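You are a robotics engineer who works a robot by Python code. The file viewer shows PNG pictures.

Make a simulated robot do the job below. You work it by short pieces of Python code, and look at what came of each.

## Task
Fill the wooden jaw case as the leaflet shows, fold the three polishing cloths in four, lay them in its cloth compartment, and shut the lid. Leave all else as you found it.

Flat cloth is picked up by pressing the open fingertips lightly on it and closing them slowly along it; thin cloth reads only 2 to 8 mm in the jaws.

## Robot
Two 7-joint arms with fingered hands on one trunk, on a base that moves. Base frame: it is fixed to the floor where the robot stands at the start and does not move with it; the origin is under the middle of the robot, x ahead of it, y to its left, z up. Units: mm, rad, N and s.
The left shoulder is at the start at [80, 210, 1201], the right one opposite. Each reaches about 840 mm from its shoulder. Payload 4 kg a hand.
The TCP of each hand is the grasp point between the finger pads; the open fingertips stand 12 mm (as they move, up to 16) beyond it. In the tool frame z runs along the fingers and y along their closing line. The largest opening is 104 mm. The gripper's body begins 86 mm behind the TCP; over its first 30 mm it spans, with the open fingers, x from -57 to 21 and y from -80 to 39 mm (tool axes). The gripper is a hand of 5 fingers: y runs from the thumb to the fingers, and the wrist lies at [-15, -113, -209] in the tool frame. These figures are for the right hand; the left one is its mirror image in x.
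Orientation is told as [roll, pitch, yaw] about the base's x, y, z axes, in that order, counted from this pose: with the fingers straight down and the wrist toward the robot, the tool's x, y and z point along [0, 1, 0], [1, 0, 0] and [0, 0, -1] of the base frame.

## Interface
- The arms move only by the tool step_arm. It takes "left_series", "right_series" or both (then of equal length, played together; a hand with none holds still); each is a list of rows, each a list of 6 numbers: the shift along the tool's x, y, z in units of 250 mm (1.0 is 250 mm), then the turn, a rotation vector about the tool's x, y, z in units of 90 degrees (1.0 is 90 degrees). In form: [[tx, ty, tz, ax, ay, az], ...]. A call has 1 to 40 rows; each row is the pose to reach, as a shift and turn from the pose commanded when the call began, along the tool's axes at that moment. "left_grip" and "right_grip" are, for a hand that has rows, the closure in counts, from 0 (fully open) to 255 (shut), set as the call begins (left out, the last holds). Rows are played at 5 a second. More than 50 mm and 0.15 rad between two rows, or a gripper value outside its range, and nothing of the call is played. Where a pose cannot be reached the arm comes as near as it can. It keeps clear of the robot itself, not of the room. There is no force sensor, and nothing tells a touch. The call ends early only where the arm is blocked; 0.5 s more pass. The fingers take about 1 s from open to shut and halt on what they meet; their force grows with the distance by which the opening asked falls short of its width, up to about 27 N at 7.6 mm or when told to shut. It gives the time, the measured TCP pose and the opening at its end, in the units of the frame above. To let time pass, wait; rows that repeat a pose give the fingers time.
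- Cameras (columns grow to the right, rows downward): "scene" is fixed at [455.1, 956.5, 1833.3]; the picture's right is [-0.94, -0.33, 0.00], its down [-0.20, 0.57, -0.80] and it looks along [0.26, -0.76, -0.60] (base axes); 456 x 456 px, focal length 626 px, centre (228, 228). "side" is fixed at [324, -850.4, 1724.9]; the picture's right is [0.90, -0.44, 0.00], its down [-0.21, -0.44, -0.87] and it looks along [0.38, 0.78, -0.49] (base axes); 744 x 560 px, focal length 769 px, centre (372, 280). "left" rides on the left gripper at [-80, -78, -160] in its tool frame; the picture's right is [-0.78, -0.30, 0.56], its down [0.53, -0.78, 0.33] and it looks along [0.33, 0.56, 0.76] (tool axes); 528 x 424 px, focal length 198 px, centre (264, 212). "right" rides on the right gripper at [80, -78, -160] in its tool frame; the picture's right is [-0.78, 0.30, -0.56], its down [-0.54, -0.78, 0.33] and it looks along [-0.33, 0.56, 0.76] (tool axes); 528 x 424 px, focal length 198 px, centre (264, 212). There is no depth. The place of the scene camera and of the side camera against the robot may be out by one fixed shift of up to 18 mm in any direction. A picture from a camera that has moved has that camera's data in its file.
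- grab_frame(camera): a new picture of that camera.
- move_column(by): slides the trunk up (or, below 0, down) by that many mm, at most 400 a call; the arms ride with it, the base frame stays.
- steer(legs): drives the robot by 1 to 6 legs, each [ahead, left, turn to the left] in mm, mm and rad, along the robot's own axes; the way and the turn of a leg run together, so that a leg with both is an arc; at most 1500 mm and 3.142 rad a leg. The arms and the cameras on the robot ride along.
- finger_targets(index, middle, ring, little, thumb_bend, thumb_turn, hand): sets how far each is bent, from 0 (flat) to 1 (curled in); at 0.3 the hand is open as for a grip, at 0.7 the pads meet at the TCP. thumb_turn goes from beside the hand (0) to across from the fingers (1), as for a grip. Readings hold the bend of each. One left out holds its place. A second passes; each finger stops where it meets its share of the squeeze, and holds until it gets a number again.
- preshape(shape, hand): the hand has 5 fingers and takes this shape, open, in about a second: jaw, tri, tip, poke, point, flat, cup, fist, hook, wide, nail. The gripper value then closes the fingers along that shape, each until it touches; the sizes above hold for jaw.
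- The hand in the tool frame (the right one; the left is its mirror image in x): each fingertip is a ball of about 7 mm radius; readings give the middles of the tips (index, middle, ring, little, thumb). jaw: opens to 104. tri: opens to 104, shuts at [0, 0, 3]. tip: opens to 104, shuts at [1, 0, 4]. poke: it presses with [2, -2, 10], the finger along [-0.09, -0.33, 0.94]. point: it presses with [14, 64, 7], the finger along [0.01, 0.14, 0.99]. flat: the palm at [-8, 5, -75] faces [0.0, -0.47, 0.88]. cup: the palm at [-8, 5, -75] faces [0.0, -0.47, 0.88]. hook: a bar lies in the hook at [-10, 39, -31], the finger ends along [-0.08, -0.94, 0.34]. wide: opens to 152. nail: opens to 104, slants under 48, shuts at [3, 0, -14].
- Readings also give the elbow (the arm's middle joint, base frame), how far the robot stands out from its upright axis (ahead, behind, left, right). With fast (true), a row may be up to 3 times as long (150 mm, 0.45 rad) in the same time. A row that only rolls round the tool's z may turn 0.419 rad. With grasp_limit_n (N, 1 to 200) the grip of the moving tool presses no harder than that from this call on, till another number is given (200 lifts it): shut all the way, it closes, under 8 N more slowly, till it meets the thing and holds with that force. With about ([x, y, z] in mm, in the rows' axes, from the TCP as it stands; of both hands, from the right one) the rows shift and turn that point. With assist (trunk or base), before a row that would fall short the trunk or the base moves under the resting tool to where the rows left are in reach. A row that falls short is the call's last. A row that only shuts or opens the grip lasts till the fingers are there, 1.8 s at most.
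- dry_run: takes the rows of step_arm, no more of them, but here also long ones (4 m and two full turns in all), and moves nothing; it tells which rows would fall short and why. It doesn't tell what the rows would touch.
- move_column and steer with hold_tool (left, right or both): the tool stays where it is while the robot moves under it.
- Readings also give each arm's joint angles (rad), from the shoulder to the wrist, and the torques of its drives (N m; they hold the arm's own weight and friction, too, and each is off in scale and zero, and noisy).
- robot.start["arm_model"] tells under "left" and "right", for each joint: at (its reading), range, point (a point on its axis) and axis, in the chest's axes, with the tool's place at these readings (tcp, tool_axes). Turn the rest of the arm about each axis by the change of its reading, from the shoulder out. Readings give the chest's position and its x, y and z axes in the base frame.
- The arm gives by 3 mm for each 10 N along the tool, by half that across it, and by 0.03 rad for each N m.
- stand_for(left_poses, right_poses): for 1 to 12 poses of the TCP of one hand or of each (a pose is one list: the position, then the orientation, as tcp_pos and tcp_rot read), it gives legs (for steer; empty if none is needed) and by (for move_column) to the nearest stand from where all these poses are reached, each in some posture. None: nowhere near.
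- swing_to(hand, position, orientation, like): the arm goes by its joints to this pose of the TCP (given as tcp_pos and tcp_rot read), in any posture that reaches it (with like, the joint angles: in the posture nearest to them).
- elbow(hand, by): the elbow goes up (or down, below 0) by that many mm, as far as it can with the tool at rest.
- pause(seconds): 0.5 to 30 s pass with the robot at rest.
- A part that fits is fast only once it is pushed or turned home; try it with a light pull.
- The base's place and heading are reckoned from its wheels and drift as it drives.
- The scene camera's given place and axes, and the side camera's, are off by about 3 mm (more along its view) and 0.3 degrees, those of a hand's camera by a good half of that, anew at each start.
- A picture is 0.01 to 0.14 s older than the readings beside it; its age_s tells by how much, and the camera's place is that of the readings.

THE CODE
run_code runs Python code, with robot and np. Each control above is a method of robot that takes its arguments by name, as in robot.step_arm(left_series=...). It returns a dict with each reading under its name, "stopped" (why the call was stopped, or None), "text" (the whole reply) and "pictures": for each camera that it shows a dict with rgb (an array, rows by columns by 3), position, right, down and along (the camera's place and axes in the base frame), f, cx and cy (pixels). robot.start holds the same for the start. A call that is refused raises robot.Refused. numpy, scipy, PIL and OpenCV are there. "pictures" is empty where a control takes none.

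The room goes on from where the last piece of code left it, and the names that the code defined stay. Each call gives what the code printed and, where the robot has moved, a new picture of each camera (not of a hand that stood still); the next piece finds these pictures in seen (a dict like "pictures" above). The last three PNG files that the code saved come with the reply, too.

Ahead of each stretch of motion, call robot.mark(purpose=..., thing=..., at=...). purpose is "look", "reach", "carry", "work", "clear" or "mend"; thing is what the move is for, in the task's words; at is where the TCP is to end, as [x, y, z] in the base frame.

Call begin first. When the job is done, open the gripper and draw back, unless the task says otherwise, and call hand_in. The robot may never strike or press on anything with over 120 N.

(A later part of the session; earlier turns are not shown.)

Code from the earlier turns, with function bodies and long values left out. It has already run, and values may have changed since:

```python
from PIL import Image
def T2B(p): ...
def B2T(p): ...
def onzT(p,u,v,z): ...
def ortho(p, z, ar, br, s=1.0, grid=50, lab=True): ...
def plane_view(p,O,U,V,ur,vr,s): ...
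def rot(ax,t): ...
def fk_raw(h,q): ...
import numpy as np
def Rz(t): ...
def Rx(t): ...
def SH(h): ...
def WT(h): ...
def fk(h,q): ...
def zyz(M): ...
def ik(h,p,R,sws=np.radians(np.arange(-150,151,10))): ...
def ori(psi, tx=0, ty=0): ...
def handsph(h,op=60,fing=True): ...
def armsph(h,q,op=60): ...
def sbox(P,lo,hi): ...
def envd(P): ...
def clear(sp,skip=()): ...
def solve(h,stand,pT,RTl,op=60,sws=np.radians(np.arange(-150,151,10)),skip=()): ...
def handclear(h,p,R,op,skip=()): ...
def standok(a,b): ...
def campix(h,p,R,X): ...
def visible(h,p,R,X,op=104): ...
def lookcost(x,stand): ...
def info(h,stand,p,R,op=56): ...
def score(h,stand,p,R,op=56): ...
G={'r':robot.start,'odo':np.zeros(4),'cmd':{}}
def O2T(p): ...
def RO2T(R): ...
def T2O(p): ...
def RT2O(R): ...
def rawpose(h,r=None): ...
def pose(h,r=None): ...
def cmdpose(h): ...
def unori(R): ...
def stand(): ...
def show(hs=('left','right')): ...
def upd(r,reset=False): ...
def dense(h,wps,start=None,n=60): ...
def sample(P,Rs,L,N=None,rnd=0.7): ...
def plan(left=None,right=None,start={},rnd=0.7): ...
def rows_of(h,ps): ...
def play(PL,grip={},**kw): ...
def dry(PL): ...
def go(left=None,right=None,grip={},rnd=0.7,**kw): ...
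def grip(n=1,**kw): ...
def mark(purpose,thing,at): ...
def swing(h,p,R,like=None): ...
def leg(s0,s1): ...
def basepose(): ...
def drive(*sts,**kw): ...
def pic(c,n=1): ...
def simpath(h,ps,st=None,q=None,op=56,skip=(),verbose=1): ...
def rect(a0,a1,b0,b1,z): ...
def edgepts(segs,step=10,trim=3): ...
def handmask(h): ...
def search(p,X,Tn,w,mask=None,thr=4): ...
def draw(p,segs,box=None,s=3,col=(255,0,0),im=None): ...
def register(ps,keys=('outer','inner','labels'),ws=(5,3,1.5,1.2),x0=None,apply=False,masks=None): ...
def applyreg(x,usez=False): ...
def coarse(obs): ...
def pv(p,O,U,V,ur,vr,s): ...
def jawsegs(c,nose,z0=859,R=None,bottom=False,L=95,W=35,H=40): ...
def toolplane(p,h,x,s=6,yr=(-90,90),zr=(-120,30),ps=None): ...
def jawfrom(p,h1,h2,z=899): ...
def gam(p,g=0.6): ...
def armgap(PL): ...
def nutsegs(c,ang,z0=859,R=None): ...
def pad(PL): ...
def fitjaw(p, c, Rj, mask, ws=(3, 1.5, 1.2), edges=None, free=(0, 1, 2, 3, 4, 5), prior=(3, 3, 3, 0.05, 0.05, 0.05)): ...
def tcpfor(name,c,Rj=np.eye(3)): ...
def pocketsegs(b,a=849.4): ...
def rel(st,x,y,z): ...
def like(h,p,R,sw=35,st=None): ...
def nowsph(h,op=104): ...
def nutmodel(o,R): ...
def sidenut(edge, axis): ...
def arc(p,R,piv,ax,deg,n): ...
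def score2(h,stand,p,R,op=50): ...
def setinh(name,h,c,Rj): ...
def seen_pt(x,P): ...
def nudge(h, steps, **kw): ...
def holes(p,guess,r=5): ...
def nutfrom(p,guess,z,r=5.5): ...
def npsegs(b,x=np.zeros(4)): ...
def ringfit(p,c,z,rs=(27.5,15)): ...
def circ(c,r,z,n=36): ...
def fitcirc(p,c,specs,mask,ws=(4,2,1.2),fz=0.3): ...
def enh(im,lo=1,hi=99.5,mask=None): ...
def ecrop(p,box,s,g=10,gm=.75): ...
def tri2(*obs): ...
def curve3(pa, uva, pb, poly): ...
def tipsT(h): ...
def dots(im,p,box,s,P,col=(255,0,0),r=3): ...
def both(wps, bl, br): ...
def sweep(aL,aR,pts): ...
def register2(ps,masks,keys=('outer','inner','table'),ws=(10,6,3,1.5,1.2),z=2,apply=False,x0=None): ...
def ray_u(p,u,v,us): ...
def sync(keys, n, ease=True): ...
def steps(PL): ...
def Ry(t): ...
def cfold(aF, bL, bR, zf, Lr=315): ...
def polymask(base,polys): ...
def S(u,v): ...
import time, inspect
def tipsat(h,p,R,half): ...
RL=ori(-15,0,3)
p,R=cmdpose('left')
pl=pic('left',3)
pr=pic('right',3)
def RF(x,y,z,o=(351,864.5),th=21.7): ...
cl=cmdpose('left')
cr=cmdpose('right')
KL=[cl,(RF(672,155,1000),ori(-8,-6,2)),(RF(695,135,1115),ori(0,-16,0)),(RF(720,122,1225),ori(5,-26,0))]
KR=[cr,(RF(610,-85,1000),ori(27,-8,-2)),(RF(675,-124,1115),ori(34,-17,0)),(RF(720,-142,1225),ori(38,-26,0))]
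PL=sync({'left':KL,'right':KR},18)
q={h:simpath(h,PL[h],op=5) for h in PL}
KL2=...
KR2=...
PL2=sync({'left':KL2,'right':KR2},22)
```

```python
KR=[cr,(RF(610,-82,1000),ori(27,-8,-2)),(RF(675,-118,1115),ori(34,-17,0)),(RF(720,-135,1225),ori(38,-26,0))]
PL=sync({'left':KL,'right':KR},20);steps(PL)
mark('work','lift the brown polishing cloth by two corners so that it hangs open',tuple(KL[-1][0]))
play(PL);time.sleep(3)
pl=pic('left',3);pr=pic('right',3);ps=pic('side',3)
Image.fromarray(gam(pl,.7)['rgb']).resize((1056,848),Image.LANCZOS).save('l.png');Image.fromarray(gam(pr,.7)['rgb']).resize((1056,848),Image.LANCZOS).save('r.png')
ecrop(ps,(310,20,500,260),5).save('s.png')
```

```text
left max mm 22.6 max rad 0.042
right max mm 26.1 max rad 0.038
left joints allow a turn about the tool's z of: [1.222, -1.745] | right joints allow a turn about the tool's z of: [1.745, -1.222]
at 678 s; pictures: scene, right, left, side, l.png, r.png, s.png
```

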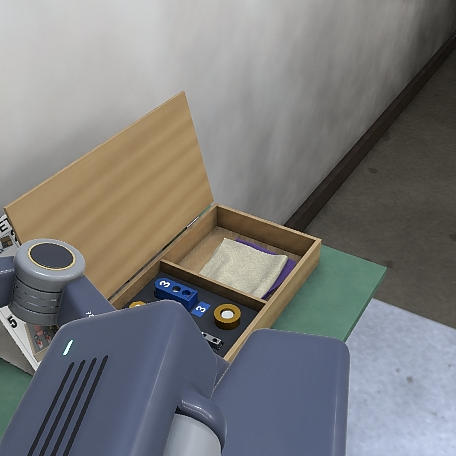

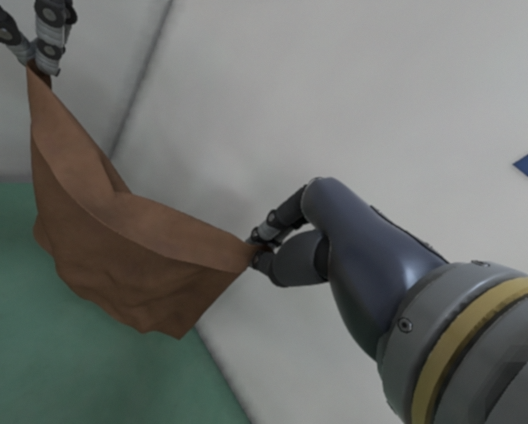

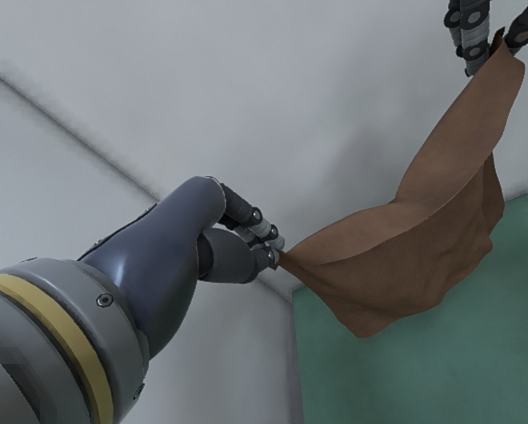

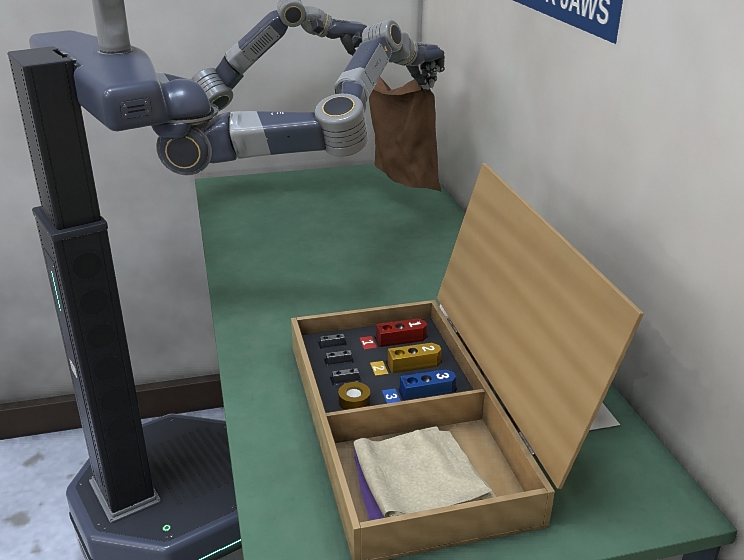

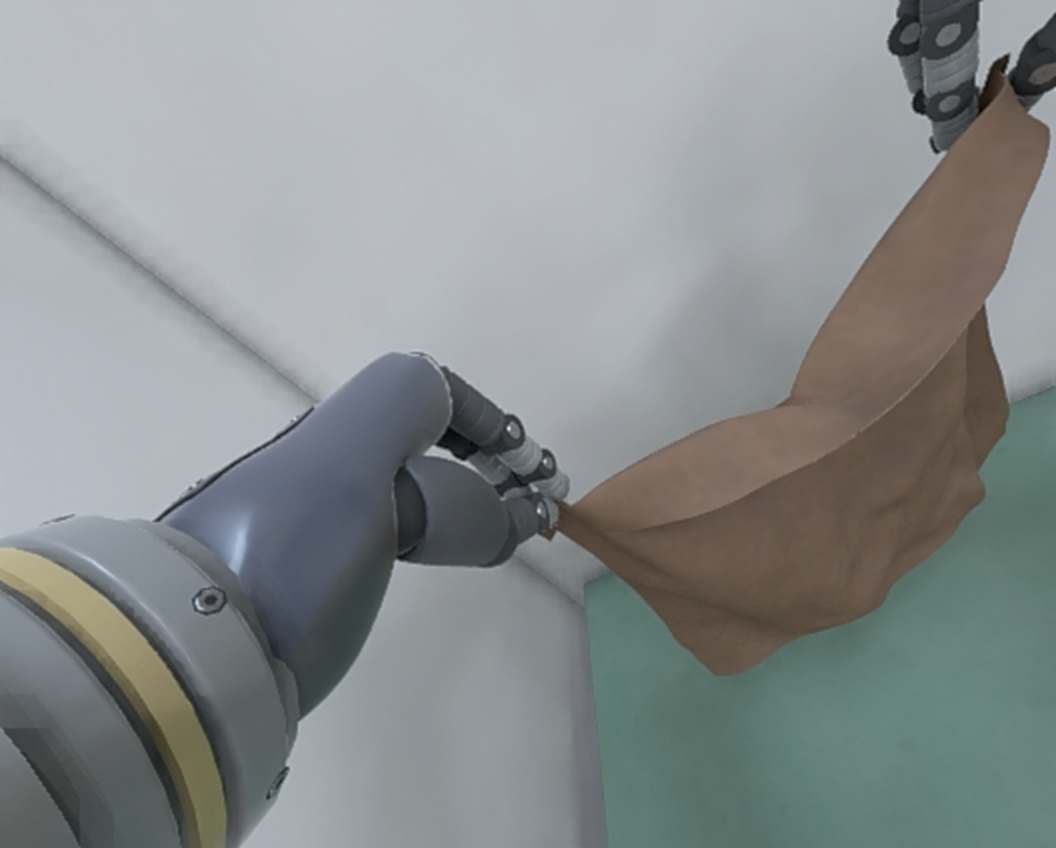

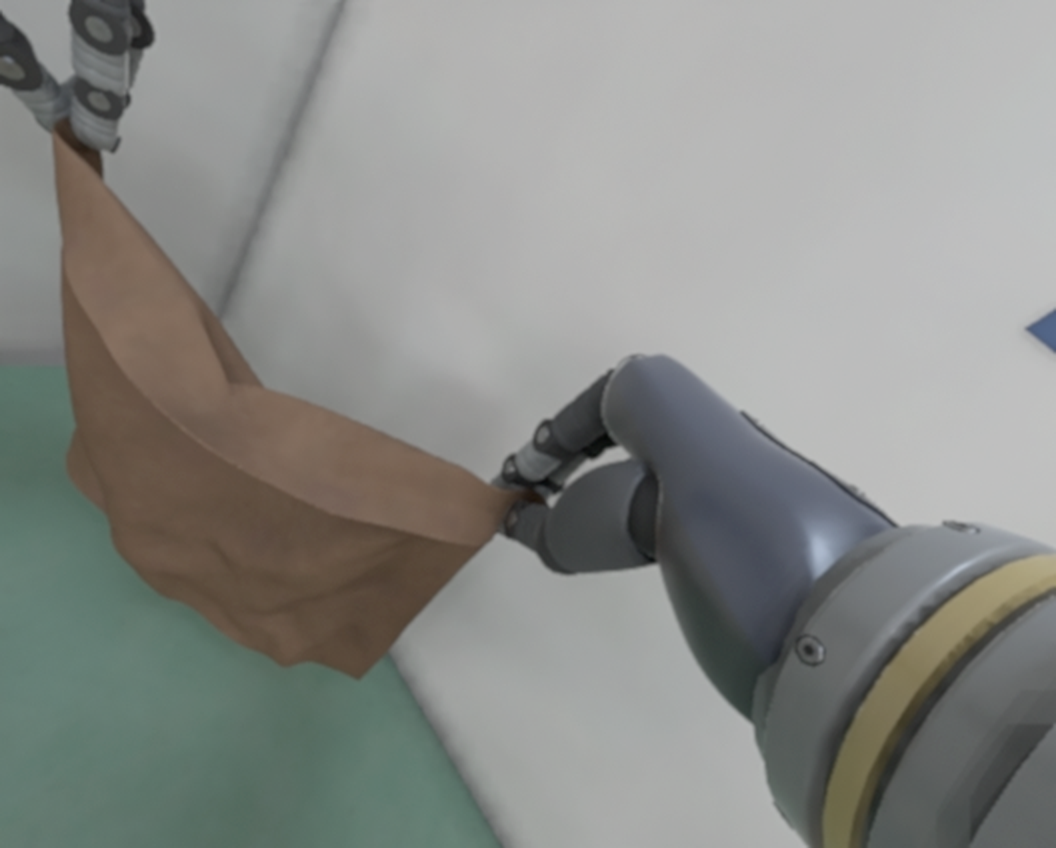

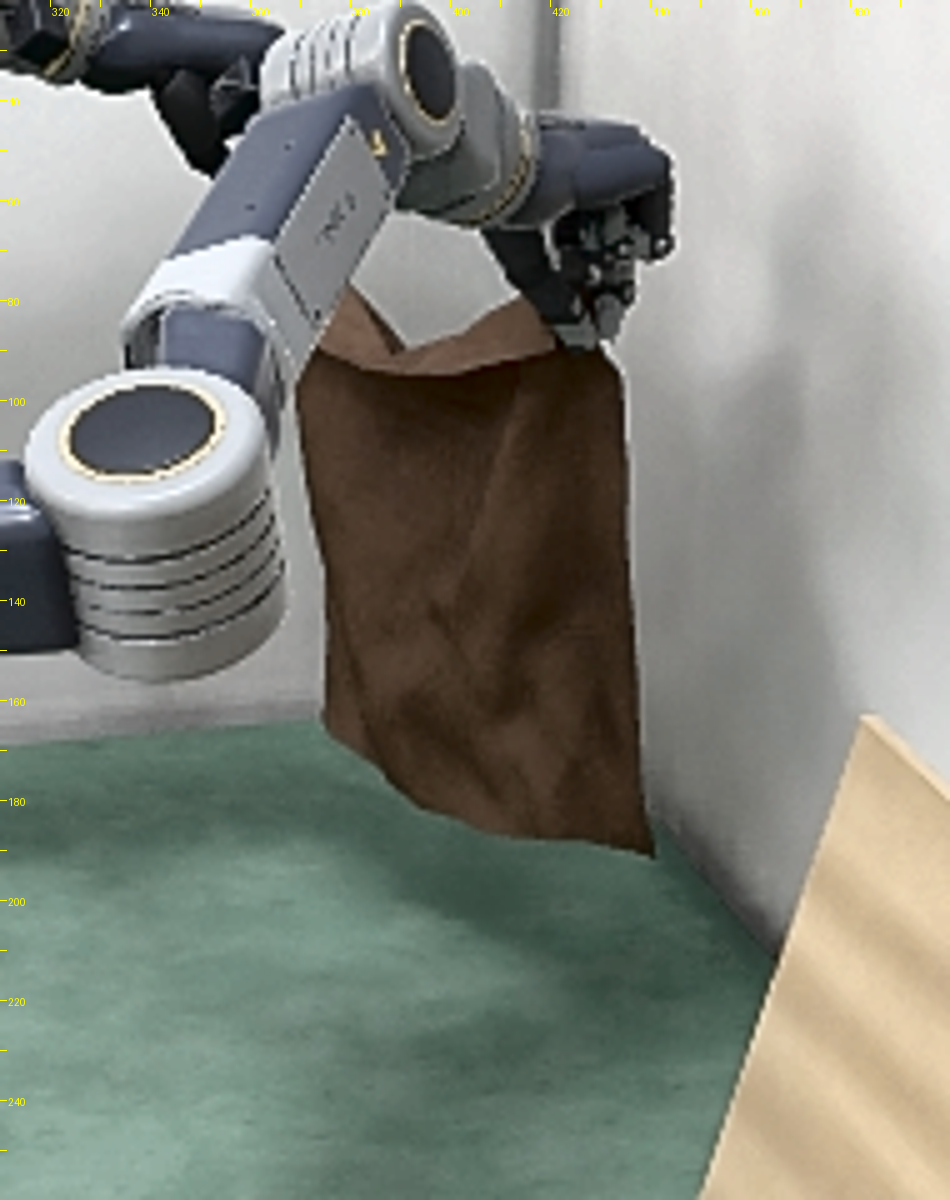

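```python
show()
def toRF(P,o=(351,864.5),th=21.7):
    c,s=np.cos(np.radians(th)),np.sin(np.radians(th));d=np.array(P[:2])-o;return np.array([c*d[0]+s*d[1],-s*d[0]+c*d[1],P[2]]).round(0)
C=tri2((pl,503,211),(pr,180,339.5),S(441,191.5));print(toRF(C))
Dd=tri2((pl,361,337.5),(pr,34,234),S(375,166));print(toRF(Dd),np.linalg.norm(C-Dd))
M_=tri2((pl,396,201),(pr,131,194),S(390,90));print(toRF(M_))
```

```text
t 677.4 stopped None stand [ 351.7  864.3   21.7 1221. ]
left [ 974.5 1243.1 1225.5] [  5.  -26.2  -0.1] open 0.0 tri q [0.325, 1.417, -0.667, 1.162, 0.717, -1.194, 0.187] elb [ 561. 1285. 1161.]
right [1072.3 1003.7 1225.5] [ 38.3 -26.2  -0.2] open 0.0 tri q [0.567, 1.726, -1.251, 1.157, 1.201, -0.88, 0.407] elb [ 786.  622. 1261.]
[1113.4  983.3  950.6] miss [6.6, 1.0, 6.8]
[ 752. -172.  951.]
[1005.6 1270.4  918. ] miss [2.0, 2.4, 1.0]
[758. 135. 918.] 308.42772000198426
[1011.3 1122.9 1178. ] miss [2.5, 6.6, 5.0]
[ 709.   -4. 1178.]
at 678 s; pictures: none, as the robot has not moved
```

```python
cl=cmdpose('left');cr=cmdpose('right')
KL2=[cl,(RF(705,124,1165),ori(5,-24,0)),(RF(632,124,1085),ori(4,-19,0)),(RF(548,124,997),ori(2,-12,0)),(RF(470,124,915),ori(0,-5,0)),(RF(440,124,882),ori(0,-3,0))]
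KR2=[cr,(RF(705,-141,1148),ori(38,-24,0)),(RF(638,-145,1068),ori(39,-19,0)),(RF(558,-146,985),ori(41,-12,0)),(RF(485,-146,912),ori(43,-5,0)),(RF(457,-146,882),ori(43,-3,0))]
PL=sync({'left':KL2,'right':KR2},24);steps(PL);print(min(armgap(PL)));print([round(float(np.linalg.norm(a[0]-b[0]))) for a,b in zip(PL['left'],PL['right'])])
for h in PL: simpath(h,PL[h],op=5)
mark('work','lay the brown polishing cloth flat on the table',tuple(KL2[-1][0]))
play(PL);show();time.sleep(2)
pl=pic('left',3);pr=pic('right',3);ps=pic('side',3)
a=ortho(gam(pl,.7),862,(640,1160),(840,1320),1.5);b=ortho(gam(pr,.7),862,(640,1160),(840,1320),1.5)
M=Image.new('RGB',(a.width*2+10,a.height));M.paste(a,(0,0));M.paste(b,(a.width+10,0));M.save('m.png')
ecrop(ps,(240,150,460,300),5).save('s.png')
```

```text
left max mm 32.1 max rad 0.033
right max mm 30.1 max rad 0.033
133
[258, 259, 261, 262, 264, 266, 267, 268, 269, 270, 270, 270, 270, 270, 270, 270, 270, 270, 270, 270, 270, 271, 271, 271]
left rows 24 clear (12.5, 'table', 0, 23) margin (0.55, 4, 23) end sw 18 [ 1.16  0.28 -1.42  2.02  0.3  -1.34  0.02]
right rows 24 clear (12.5, 'table', 3, 23) margin (0.44, 2, 0) end sw 81 [ 1.07  1.19 -1.9   1.97  0.59 -0.9   0.84]
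left joints allow a turn about the tool's z of: [3.665, -1.222] | right joints allow a turn about the tool's z of: [2.269, -0.524]
t 683.2 stopped None stand [ 349.5  863.1   21.7 1221.2]
left [ 713.2 1142.3  881.7] [ 0.  -2.8  0.1] open 0.0 tri q [1.072, 0.236, -1.304, 2.011, 0.276, -1.363, -0.028] elb [ 331. 1157.  928.]
right [831.4 896.3 882.3] [43.1 -2.8  0. ] open 0.0 tri q [1.072, 1.164, -1.874, 1.955, 0.606, -0.916, 0.782] elb [ 701.  507. 1105.]
at 683 s; pictures: scene, right, left, side, m.png, s.png
```

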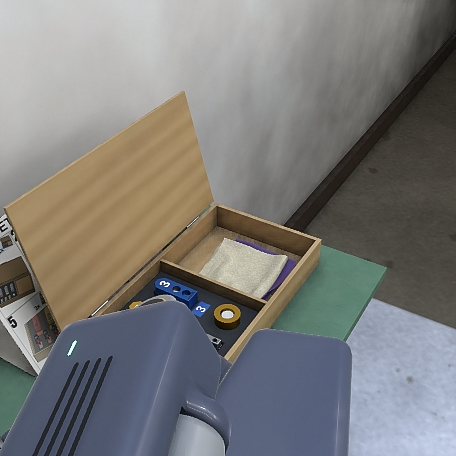

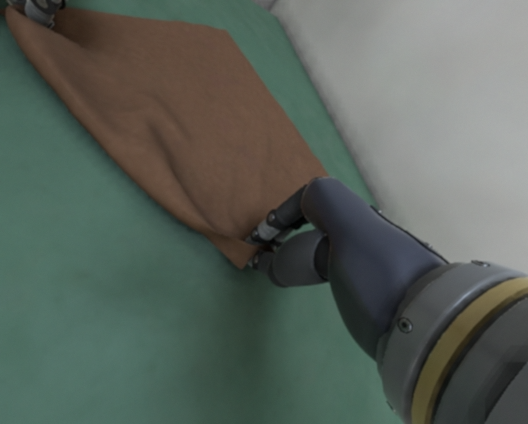

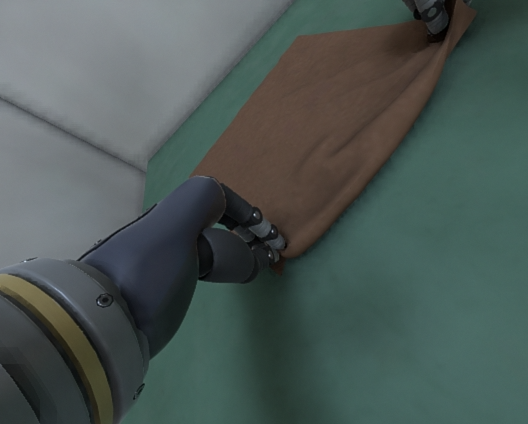

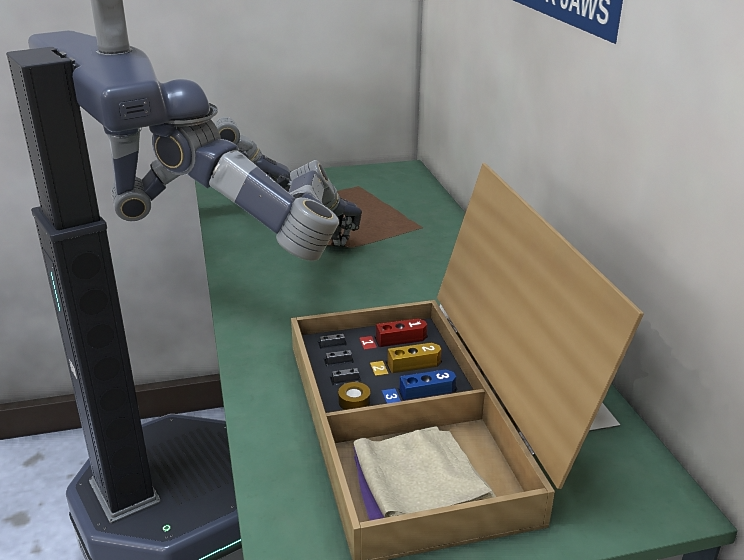

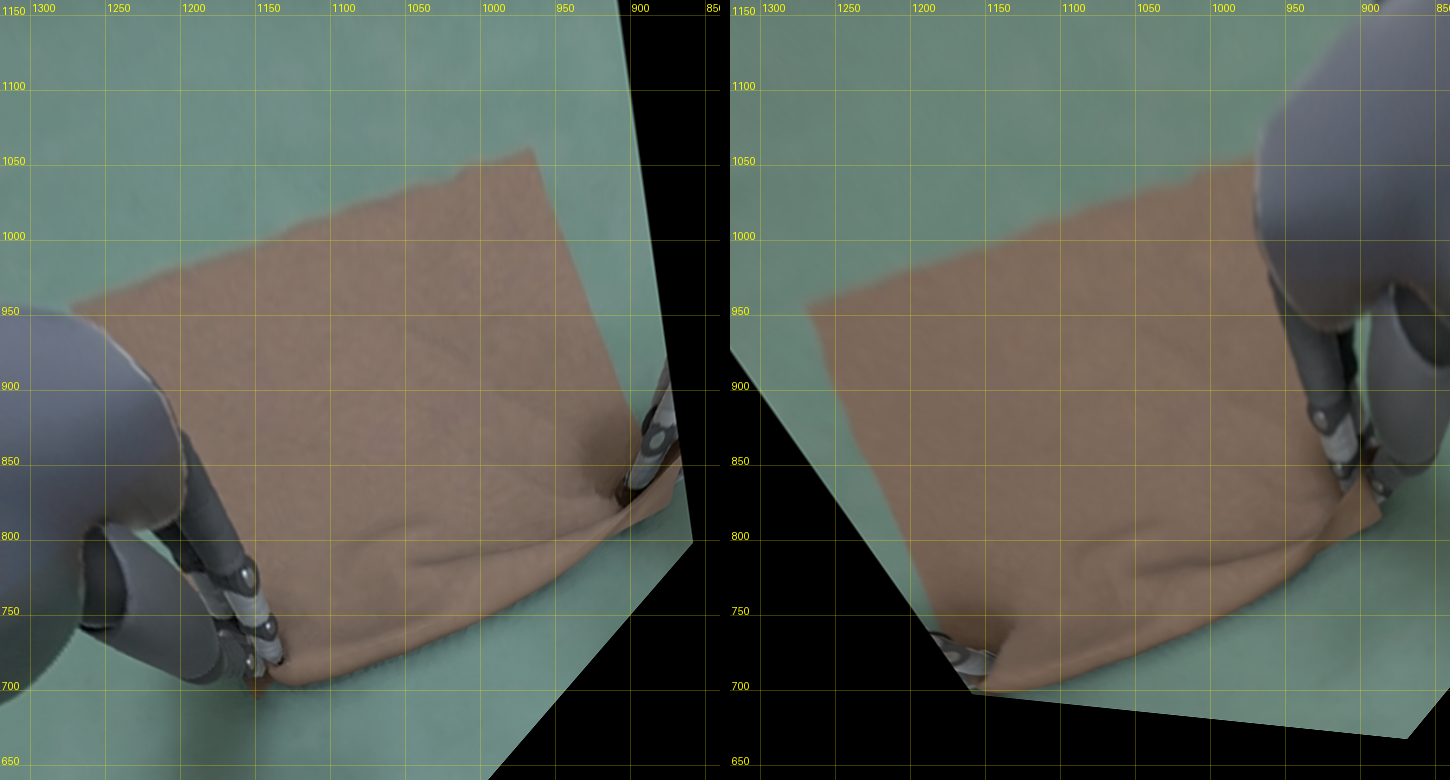

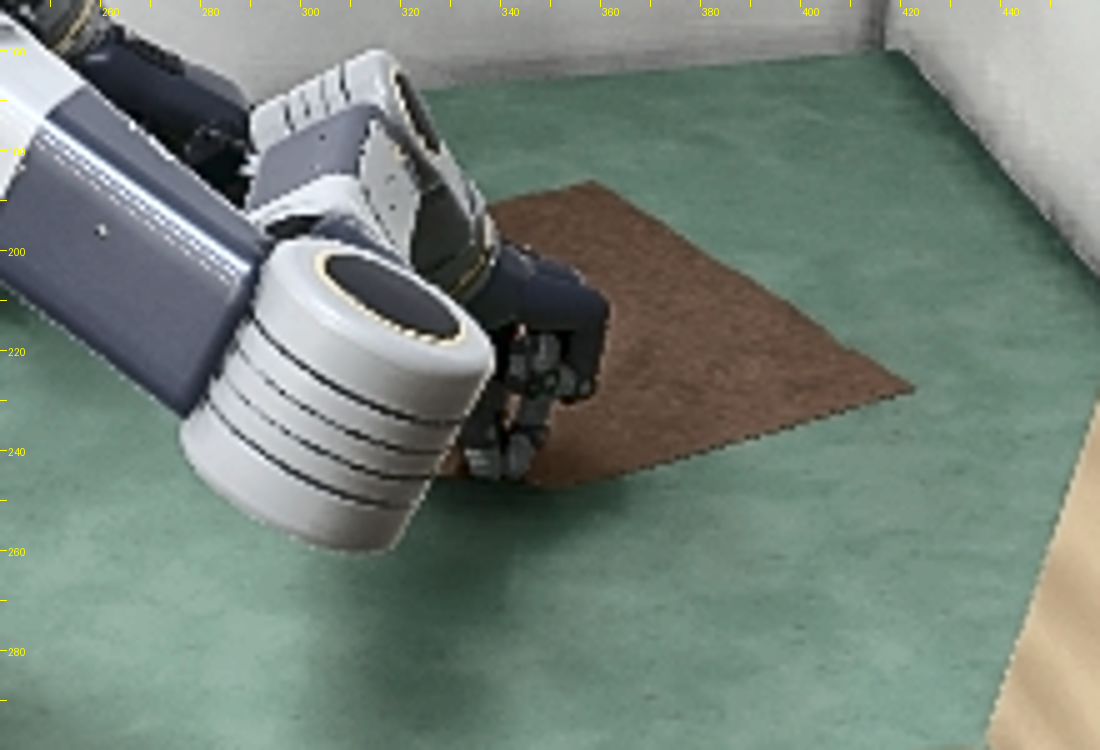

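```python
cl=cmdpose('left');cr=cmdpose('right')
mark('clear','brown polishing cloth, laid flat',tuple(RF(443,124,925)))
PL=sync({'left':[cl,(RF(443,124,922),ori(0,0,0))],'right':[cr,(RF(460,-146,922),ori(43,0,0))]},3)
play(PL)
pr1=pic('right',1);pl1=pic('left',1)
grip(left=150,right=150,n=2);time.sleep(1)
pl=pic('left',3);pr=pic('right',3);ps=pic('side',3)
M=Image.new('RGB',(1056,424));M.paste(Image.fromarray(gam(pl1,.7)['rgb']),(0,0));M.paste(Image.fromarray(gam(pr1,.7)['rgb']),(528,0));M.save('m0.png')
a=ortho(gam(pl,.7),862,(640,1160),(840,1320),1.5);b=ortho(gam(pr,.7),862,(640,1160),(840,1320),1.5)
M=Image.new('RGB',(a.width*2+10,a.height));M.paste(a,(0,0));M.paste(b,(a.width+10,0));M.save('m.png')
```

```text
left joints allow a turn about the tool's z of: [3.665, -1.047] | right joints allow a turn about the tool's z of: [2.269, -3.491]
left joints allow a turn about the tool's z of: [3.665, -1.047] | right joints allow a turn about the tool's z of: [2.269, -3.491]
t 686.0 stopped None stand [ 349.7  863.3   21.7 1221.3]
left [ 715.8 1143.3  921.8] [-0.   0.1 -0.1] open 43.7 tri q [0.86, 0.463, -1.162, 2.037, 0.403, -1.529, 0.159] elb [ 367. 1213.  949.]
right [835.7 897.8 922. ] [43.2 -0.2  0.1] open 42.6 tri q [1.009, 1.286, -1.754, 1.974, 0.808, -1.011, 0.761] elb [ 721.  513. 1143.]
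at 686 s; pictures: scene, right, left, side, m0.png, m.png
```

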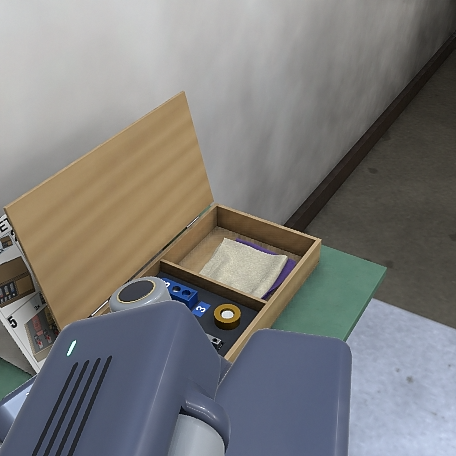

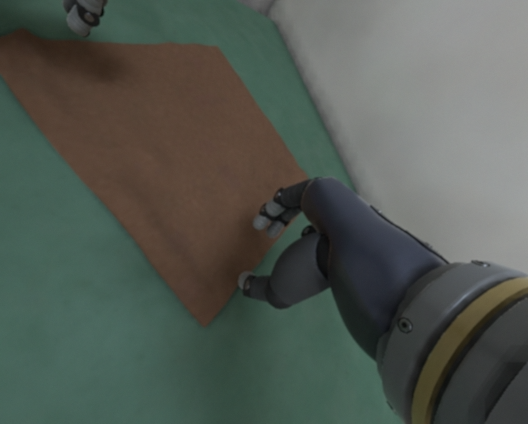

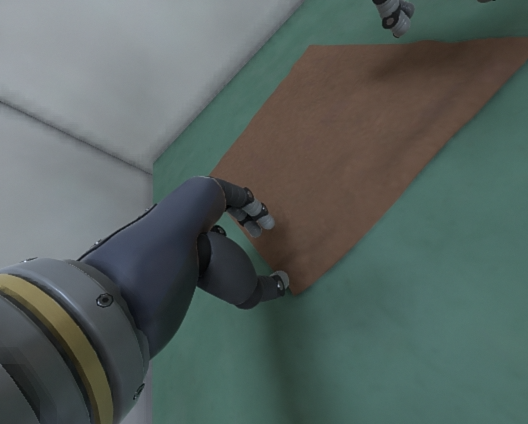

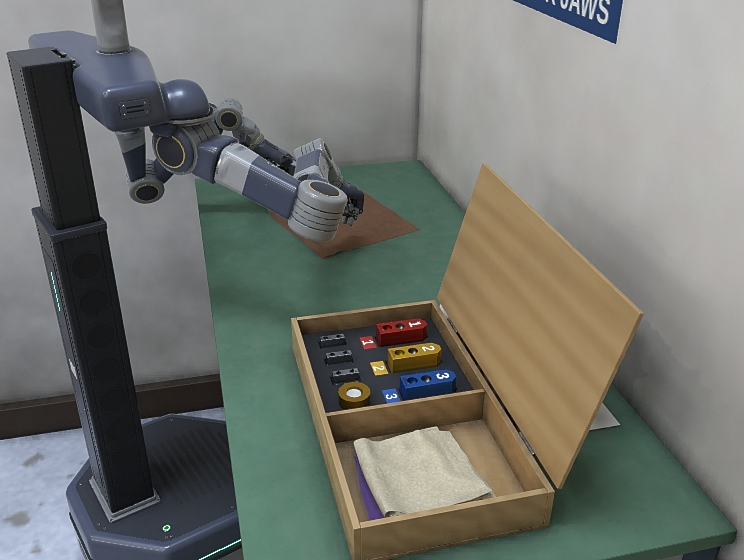

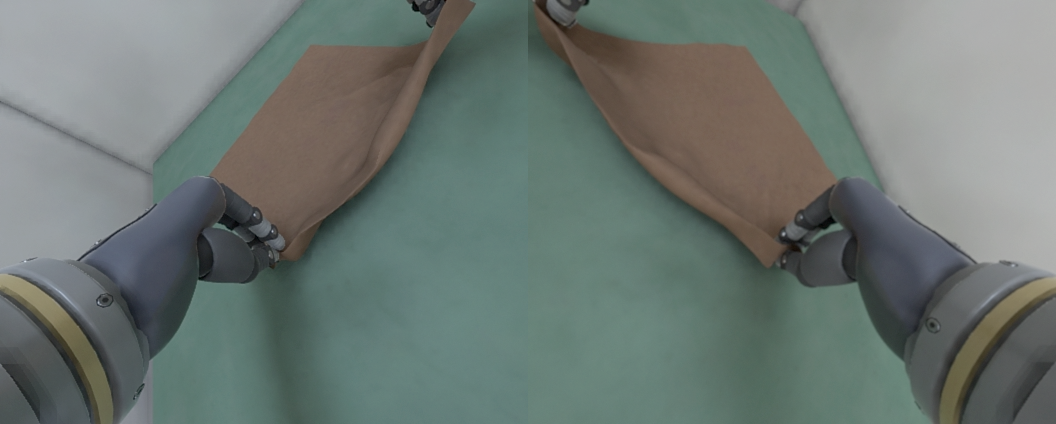

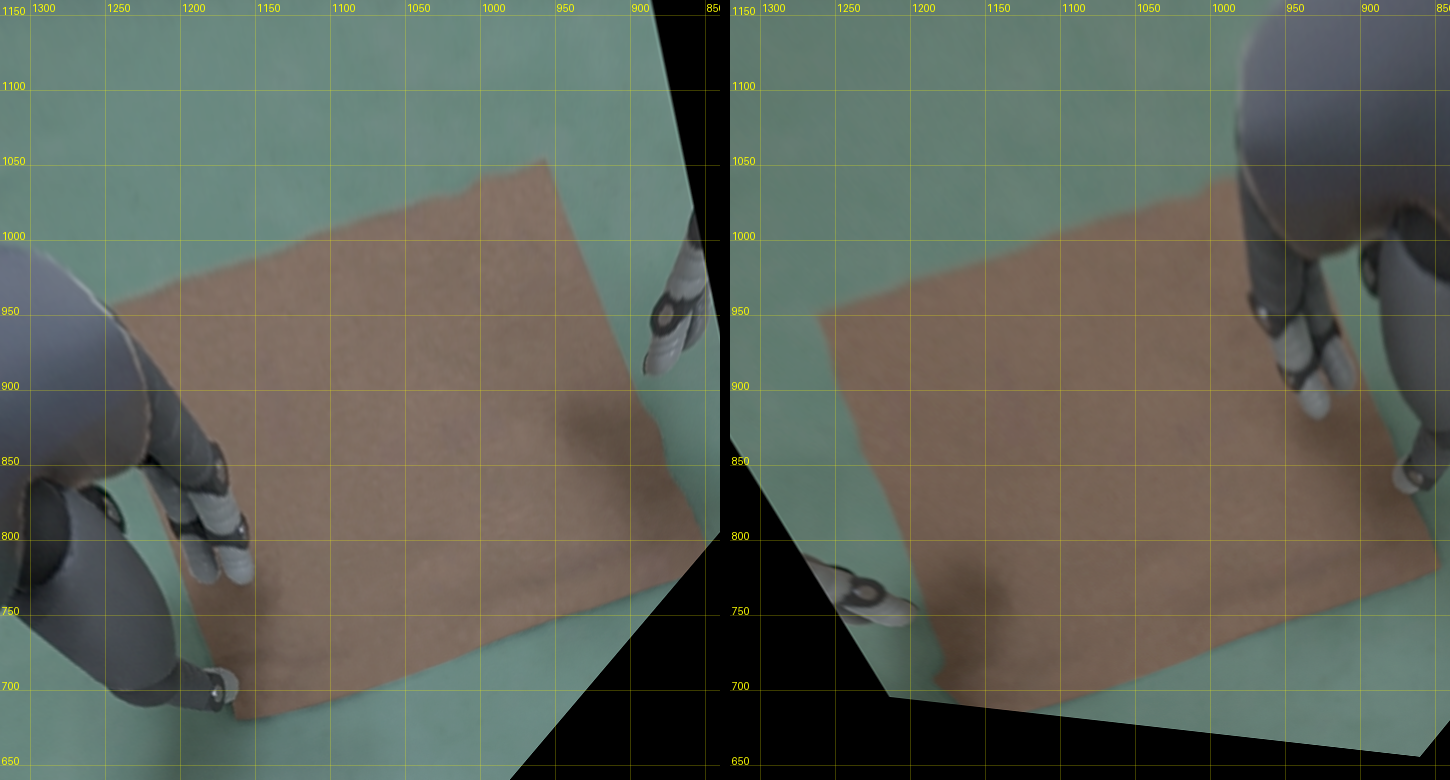

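```python
pl=pic('left',6);pr=pic('right',6);ps=pic('side',4)
ecrop(pl,(250,170,420,310),8).save('l.png')
a=ecrop(pr,(130,220,260,335),6);b=ecrop(pr,(0,10,110,125),6)
M=Image.new('RGB',(a.width+b.width+10,a.height));M.paste(a,(0,0));M.paste(b,(a.width+10,0));M.save('r.png')
a=ecrop(ps,(260,195,380,265),8);b=ecrop(pl,(400,15,528,150),5)
M=Image.new('RGB',(a.width+b.width+10,max(a.height,b.height)));M.paste(a,(0,0));M.paste(b,(a.width+10,0));M.save('s.png')
```

```text
at 686 s; pictures: l.png, r.png, s.png
```

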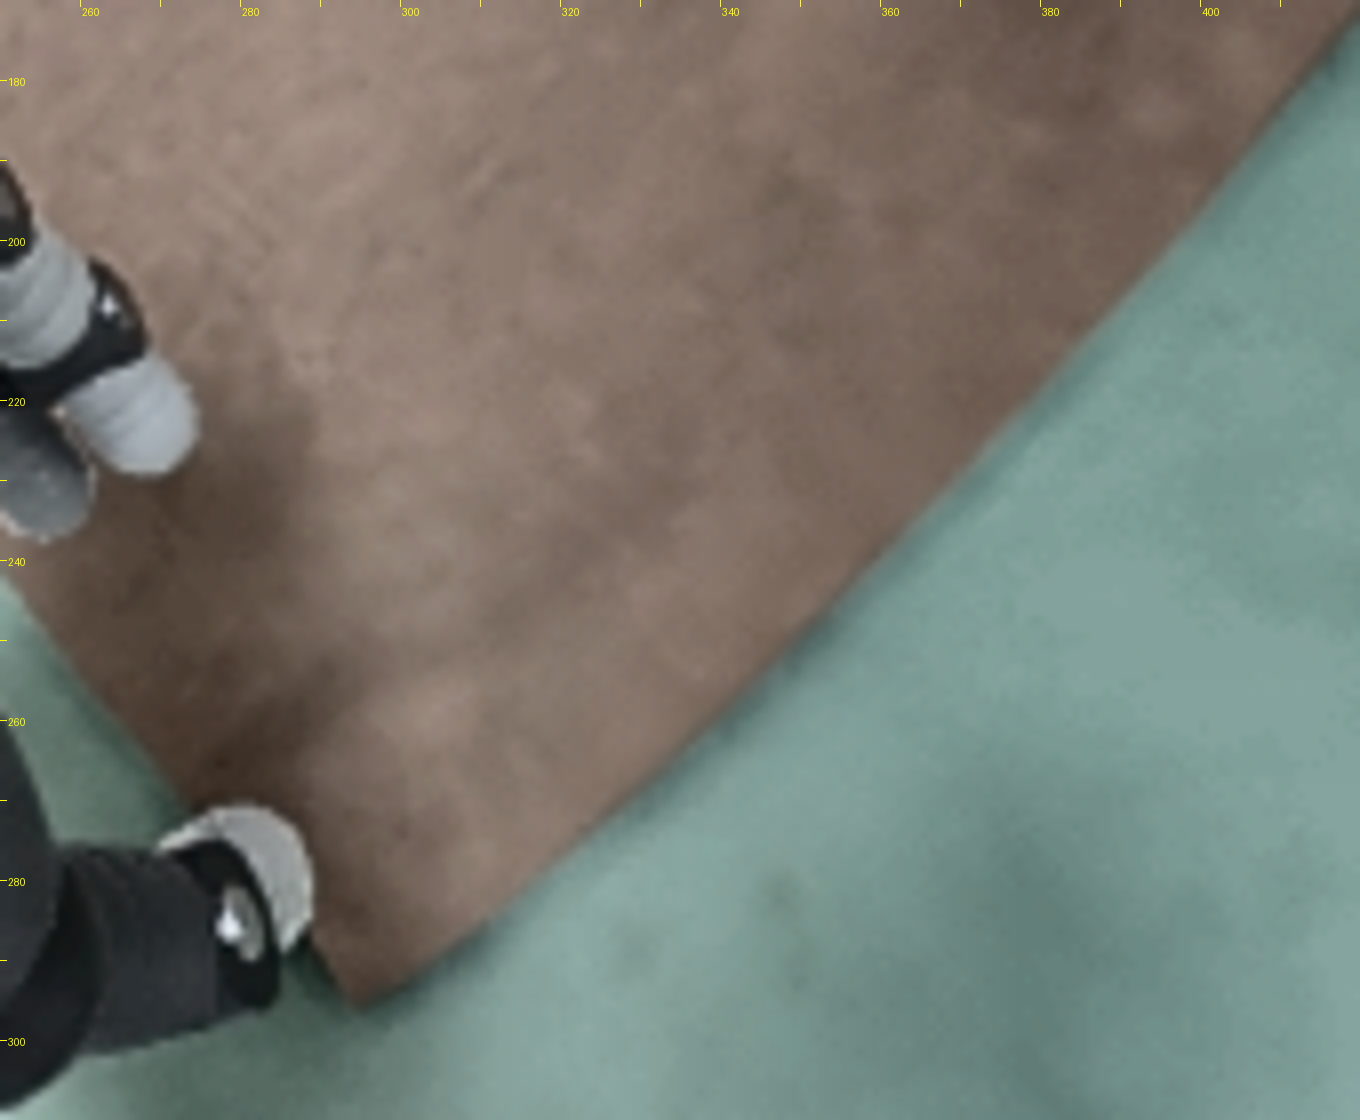

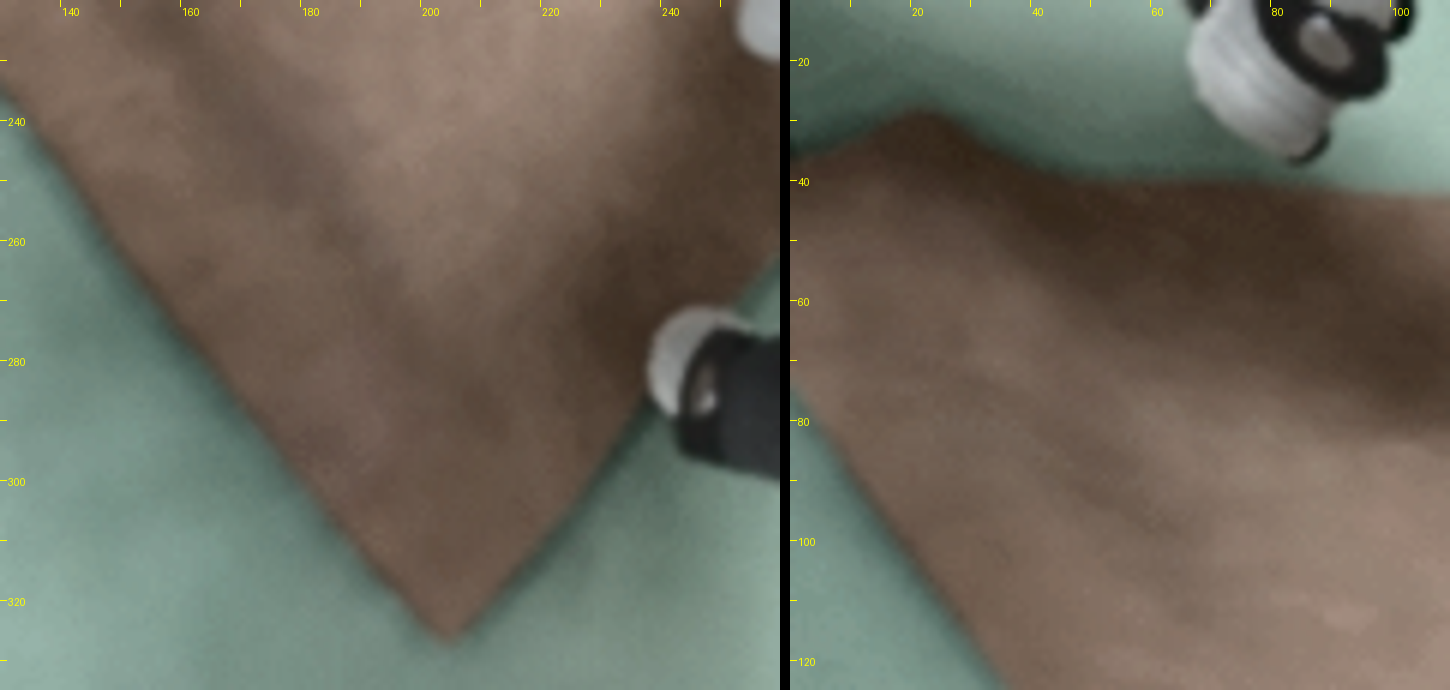

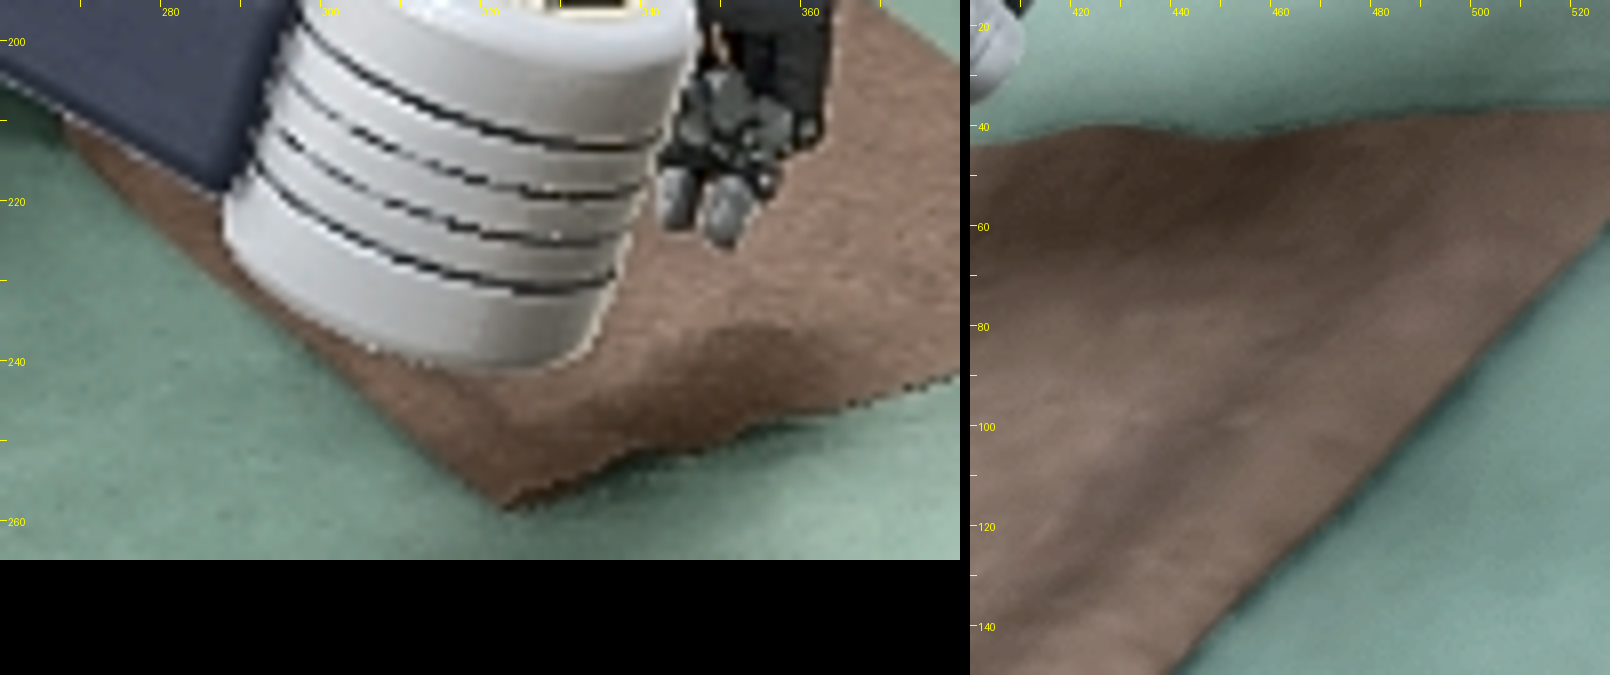

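```python
cl=cmdpose('left');cr=cmdpose('right')
RL=ori(20.7,0,3)
PL=plan(left=[((820,1194,915),RL,.8)],right=[(RF(510,-190,1010),ori(50,0,20),.8)])
steps(PL);print(armgap(PL))
for h in PL: simpath(h,PL[h],op=55)
mark('reach','middle of the left hem of the brown polishing cloth',(821,1194,870))
play(PL,{'left':118});show()
pl=pic('left',4);pr=pic('right',4);ps=pic('side',3)
a=ortho(gam(pl,.7),862,(640,1100),(880,1320),1.7);b=ortho(gam(pr,.7),862,(640,1100),(880,1320),1.7)
M=Image.new('RGB',(a.width*2+10,a.height));M.paste(a,(0,0));M.paste(b,(a.width+10,0));M.save('m.png')
```

```text
left max mm 33.1 max rad 0.105
right max mm 31.7 max rad 0.106
[134, 158, 190, 200, 197]
left rows 5 clear (44.6, 'table', 0, 4) margin (0.49, 6, 0) end sw 36 [ 0.49  0.74 -1.01  1.62  0.25 -1.47  0.57]
right rows 5 clear (59.9, 'table', 3, 0) margin (0.61, 4, 0) end sw 75 [ 1.08  1.35 -1.42  1.6   1.67 -1.07  0.06]
left joints allow a turn about the tool's z of: [2.618, -2.443] | right joints allow a turn about the tool's z of: [3.142, -1.745]
t 688.1 stopped None stand [ 351.4  862.5   21.7 1221.2]
left [ 818.7 1195.5  915.3] [20.7 -0.2  2.8] open 53.7 tri q [0.503, 0.73, -1.007, 1.628, 0.251, -1.466, 0.565] elb [ 454. 1246.  990.]
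right [ 895.5  875.8 1010.3] [49.9 -0.1 20.2] open 42.6 tri q [1.08, 1.375, -1.449, 1.606, 1.695, -1.037, 0.059] elb [ 711.  491. 1160.]
at 688 s; pictures: scene, right, left, side, m.png
```

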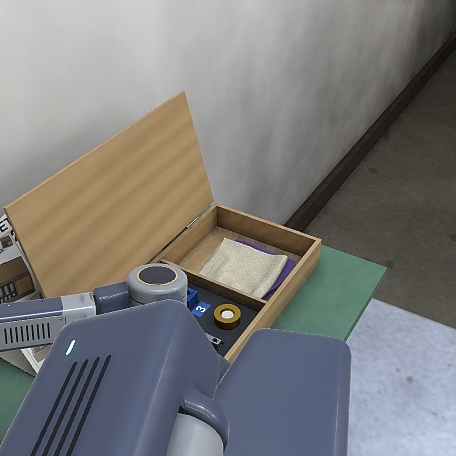

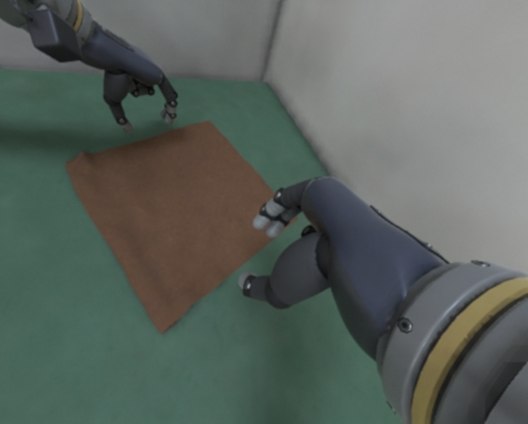

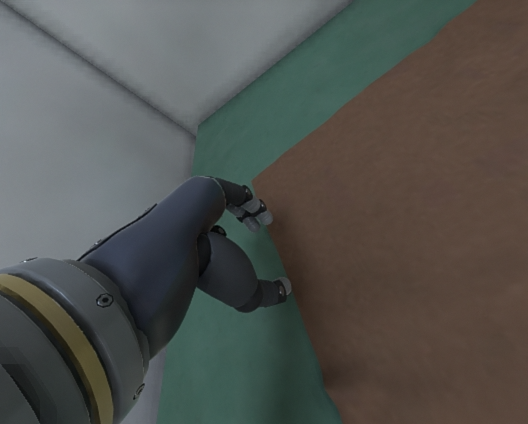

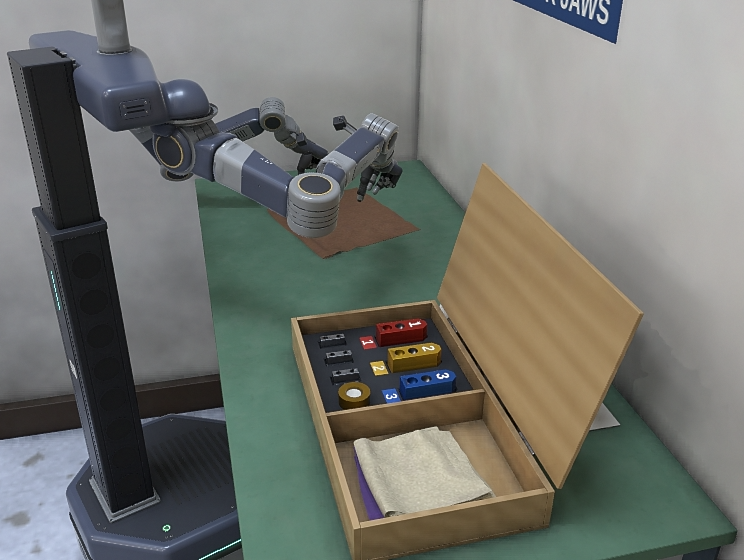

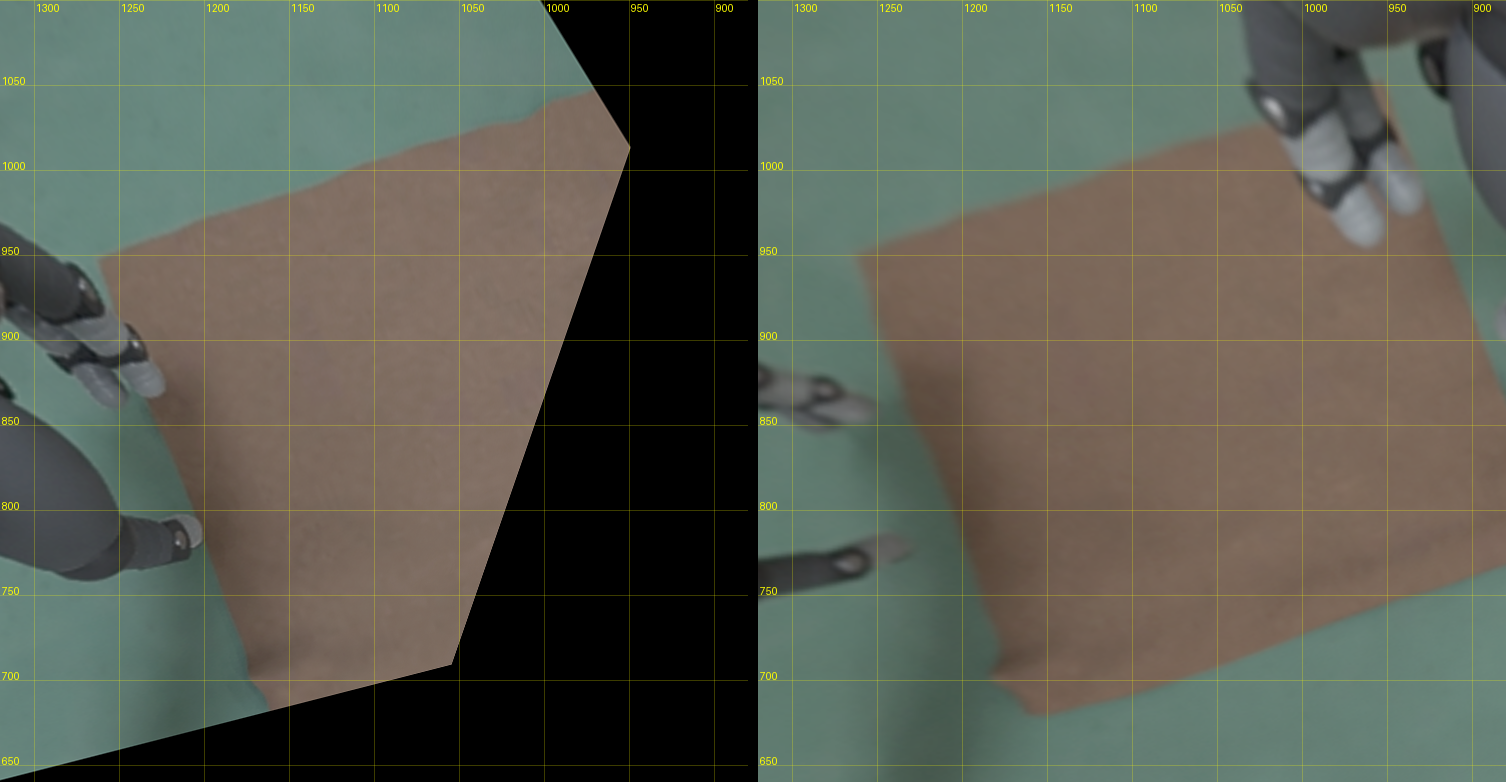

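```python
PL=plan(left=[((818,1193,886),RL,.4),((818,1193,870),RL,.2)]);play(PL);show(('left',));print(tipsT('left').round(1))
mark('work','pinch the middle of the hem of the brown polishing cloth',(818,1193,870))
grip(left=255,n=4,grasp_limit_n=7);print(G['r']['left_fingertips'])
pl=pic('left',2);ecrop(pl,(200,150,400,330),5).save('l0.png')
grip(left=255,n=2,grasp_limit_n=200);print(G['r']['left_fingertips'])
pl=pic('left',3);pr=pic('right',3)
ecrop(pl,(200,150,400,330),5).save('l.png');ecrop(pr,(50,80,230,230),6).save('r.png')
```

```text
left joints allow a turn about the tool's z of: [2.443, -1.396]
t 689.4 stopped None stand [ 350.9  862.2   21.7 1221.2]
left [ 818.8 1193.4  873.3] [20.6 -0.4  2.9] open 53.7 tri q [0.527, 0.637, -1.045, 1.58, 0.18, -1.351, 0.559] elb [ 435. 1235.  978.]
[[ 854.6 1196.9  868.6]
 [ 848.  1214.   870.6]
 [ 803.8 1211.7  930.1]
 [ 799.8 1220.6  936.2]
 [ 785.7 1181.7  869.8]]
left joints allow a turn about the tool's z of: [2.443, -1.396]
t 690.7 stopped None stand [ 351.1  862.3   21.7 1221.2]
left [ 818.4 1192.9  872.4] [20.7 -0.5  2.9] open 26.6 tri q [0.527, 0.637, -1.044, 1.58, 0.18, -1.351, 0.559] elb [ 437. 1231.  976.]
[[-8.9, 20.2, 4.2], [8.9, 17.0, 3.6], [25.2, -7.2, -55.7], [35.3, -7.8, -61.3], [-0.1, -23.0, 3.1]]
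left joints allow a turn about the tool's z of: [2.443, -1.396]
t 692.9 stopped None stand [ 350.1  862.9   21.7 1222.2]
left [ 816.1 1194.1  874. ] [20.8 -0.3  2.9] open 0.1 tri q [0.525, 0.641, -1.044, 1.58, 0.182, -1.354, 0.559] elb [ 437. 1231.  976.]
[[-8.8, 1.0, 3.5], [8.8, -0.7, 3.9], [23.7, -6.9, -63.0], [36.6, -7.3, -68.0], [1.2, -9.4, 3.2]]
at 693 s; pictures: scene, left, side, l0.png, l.png, r.png
```

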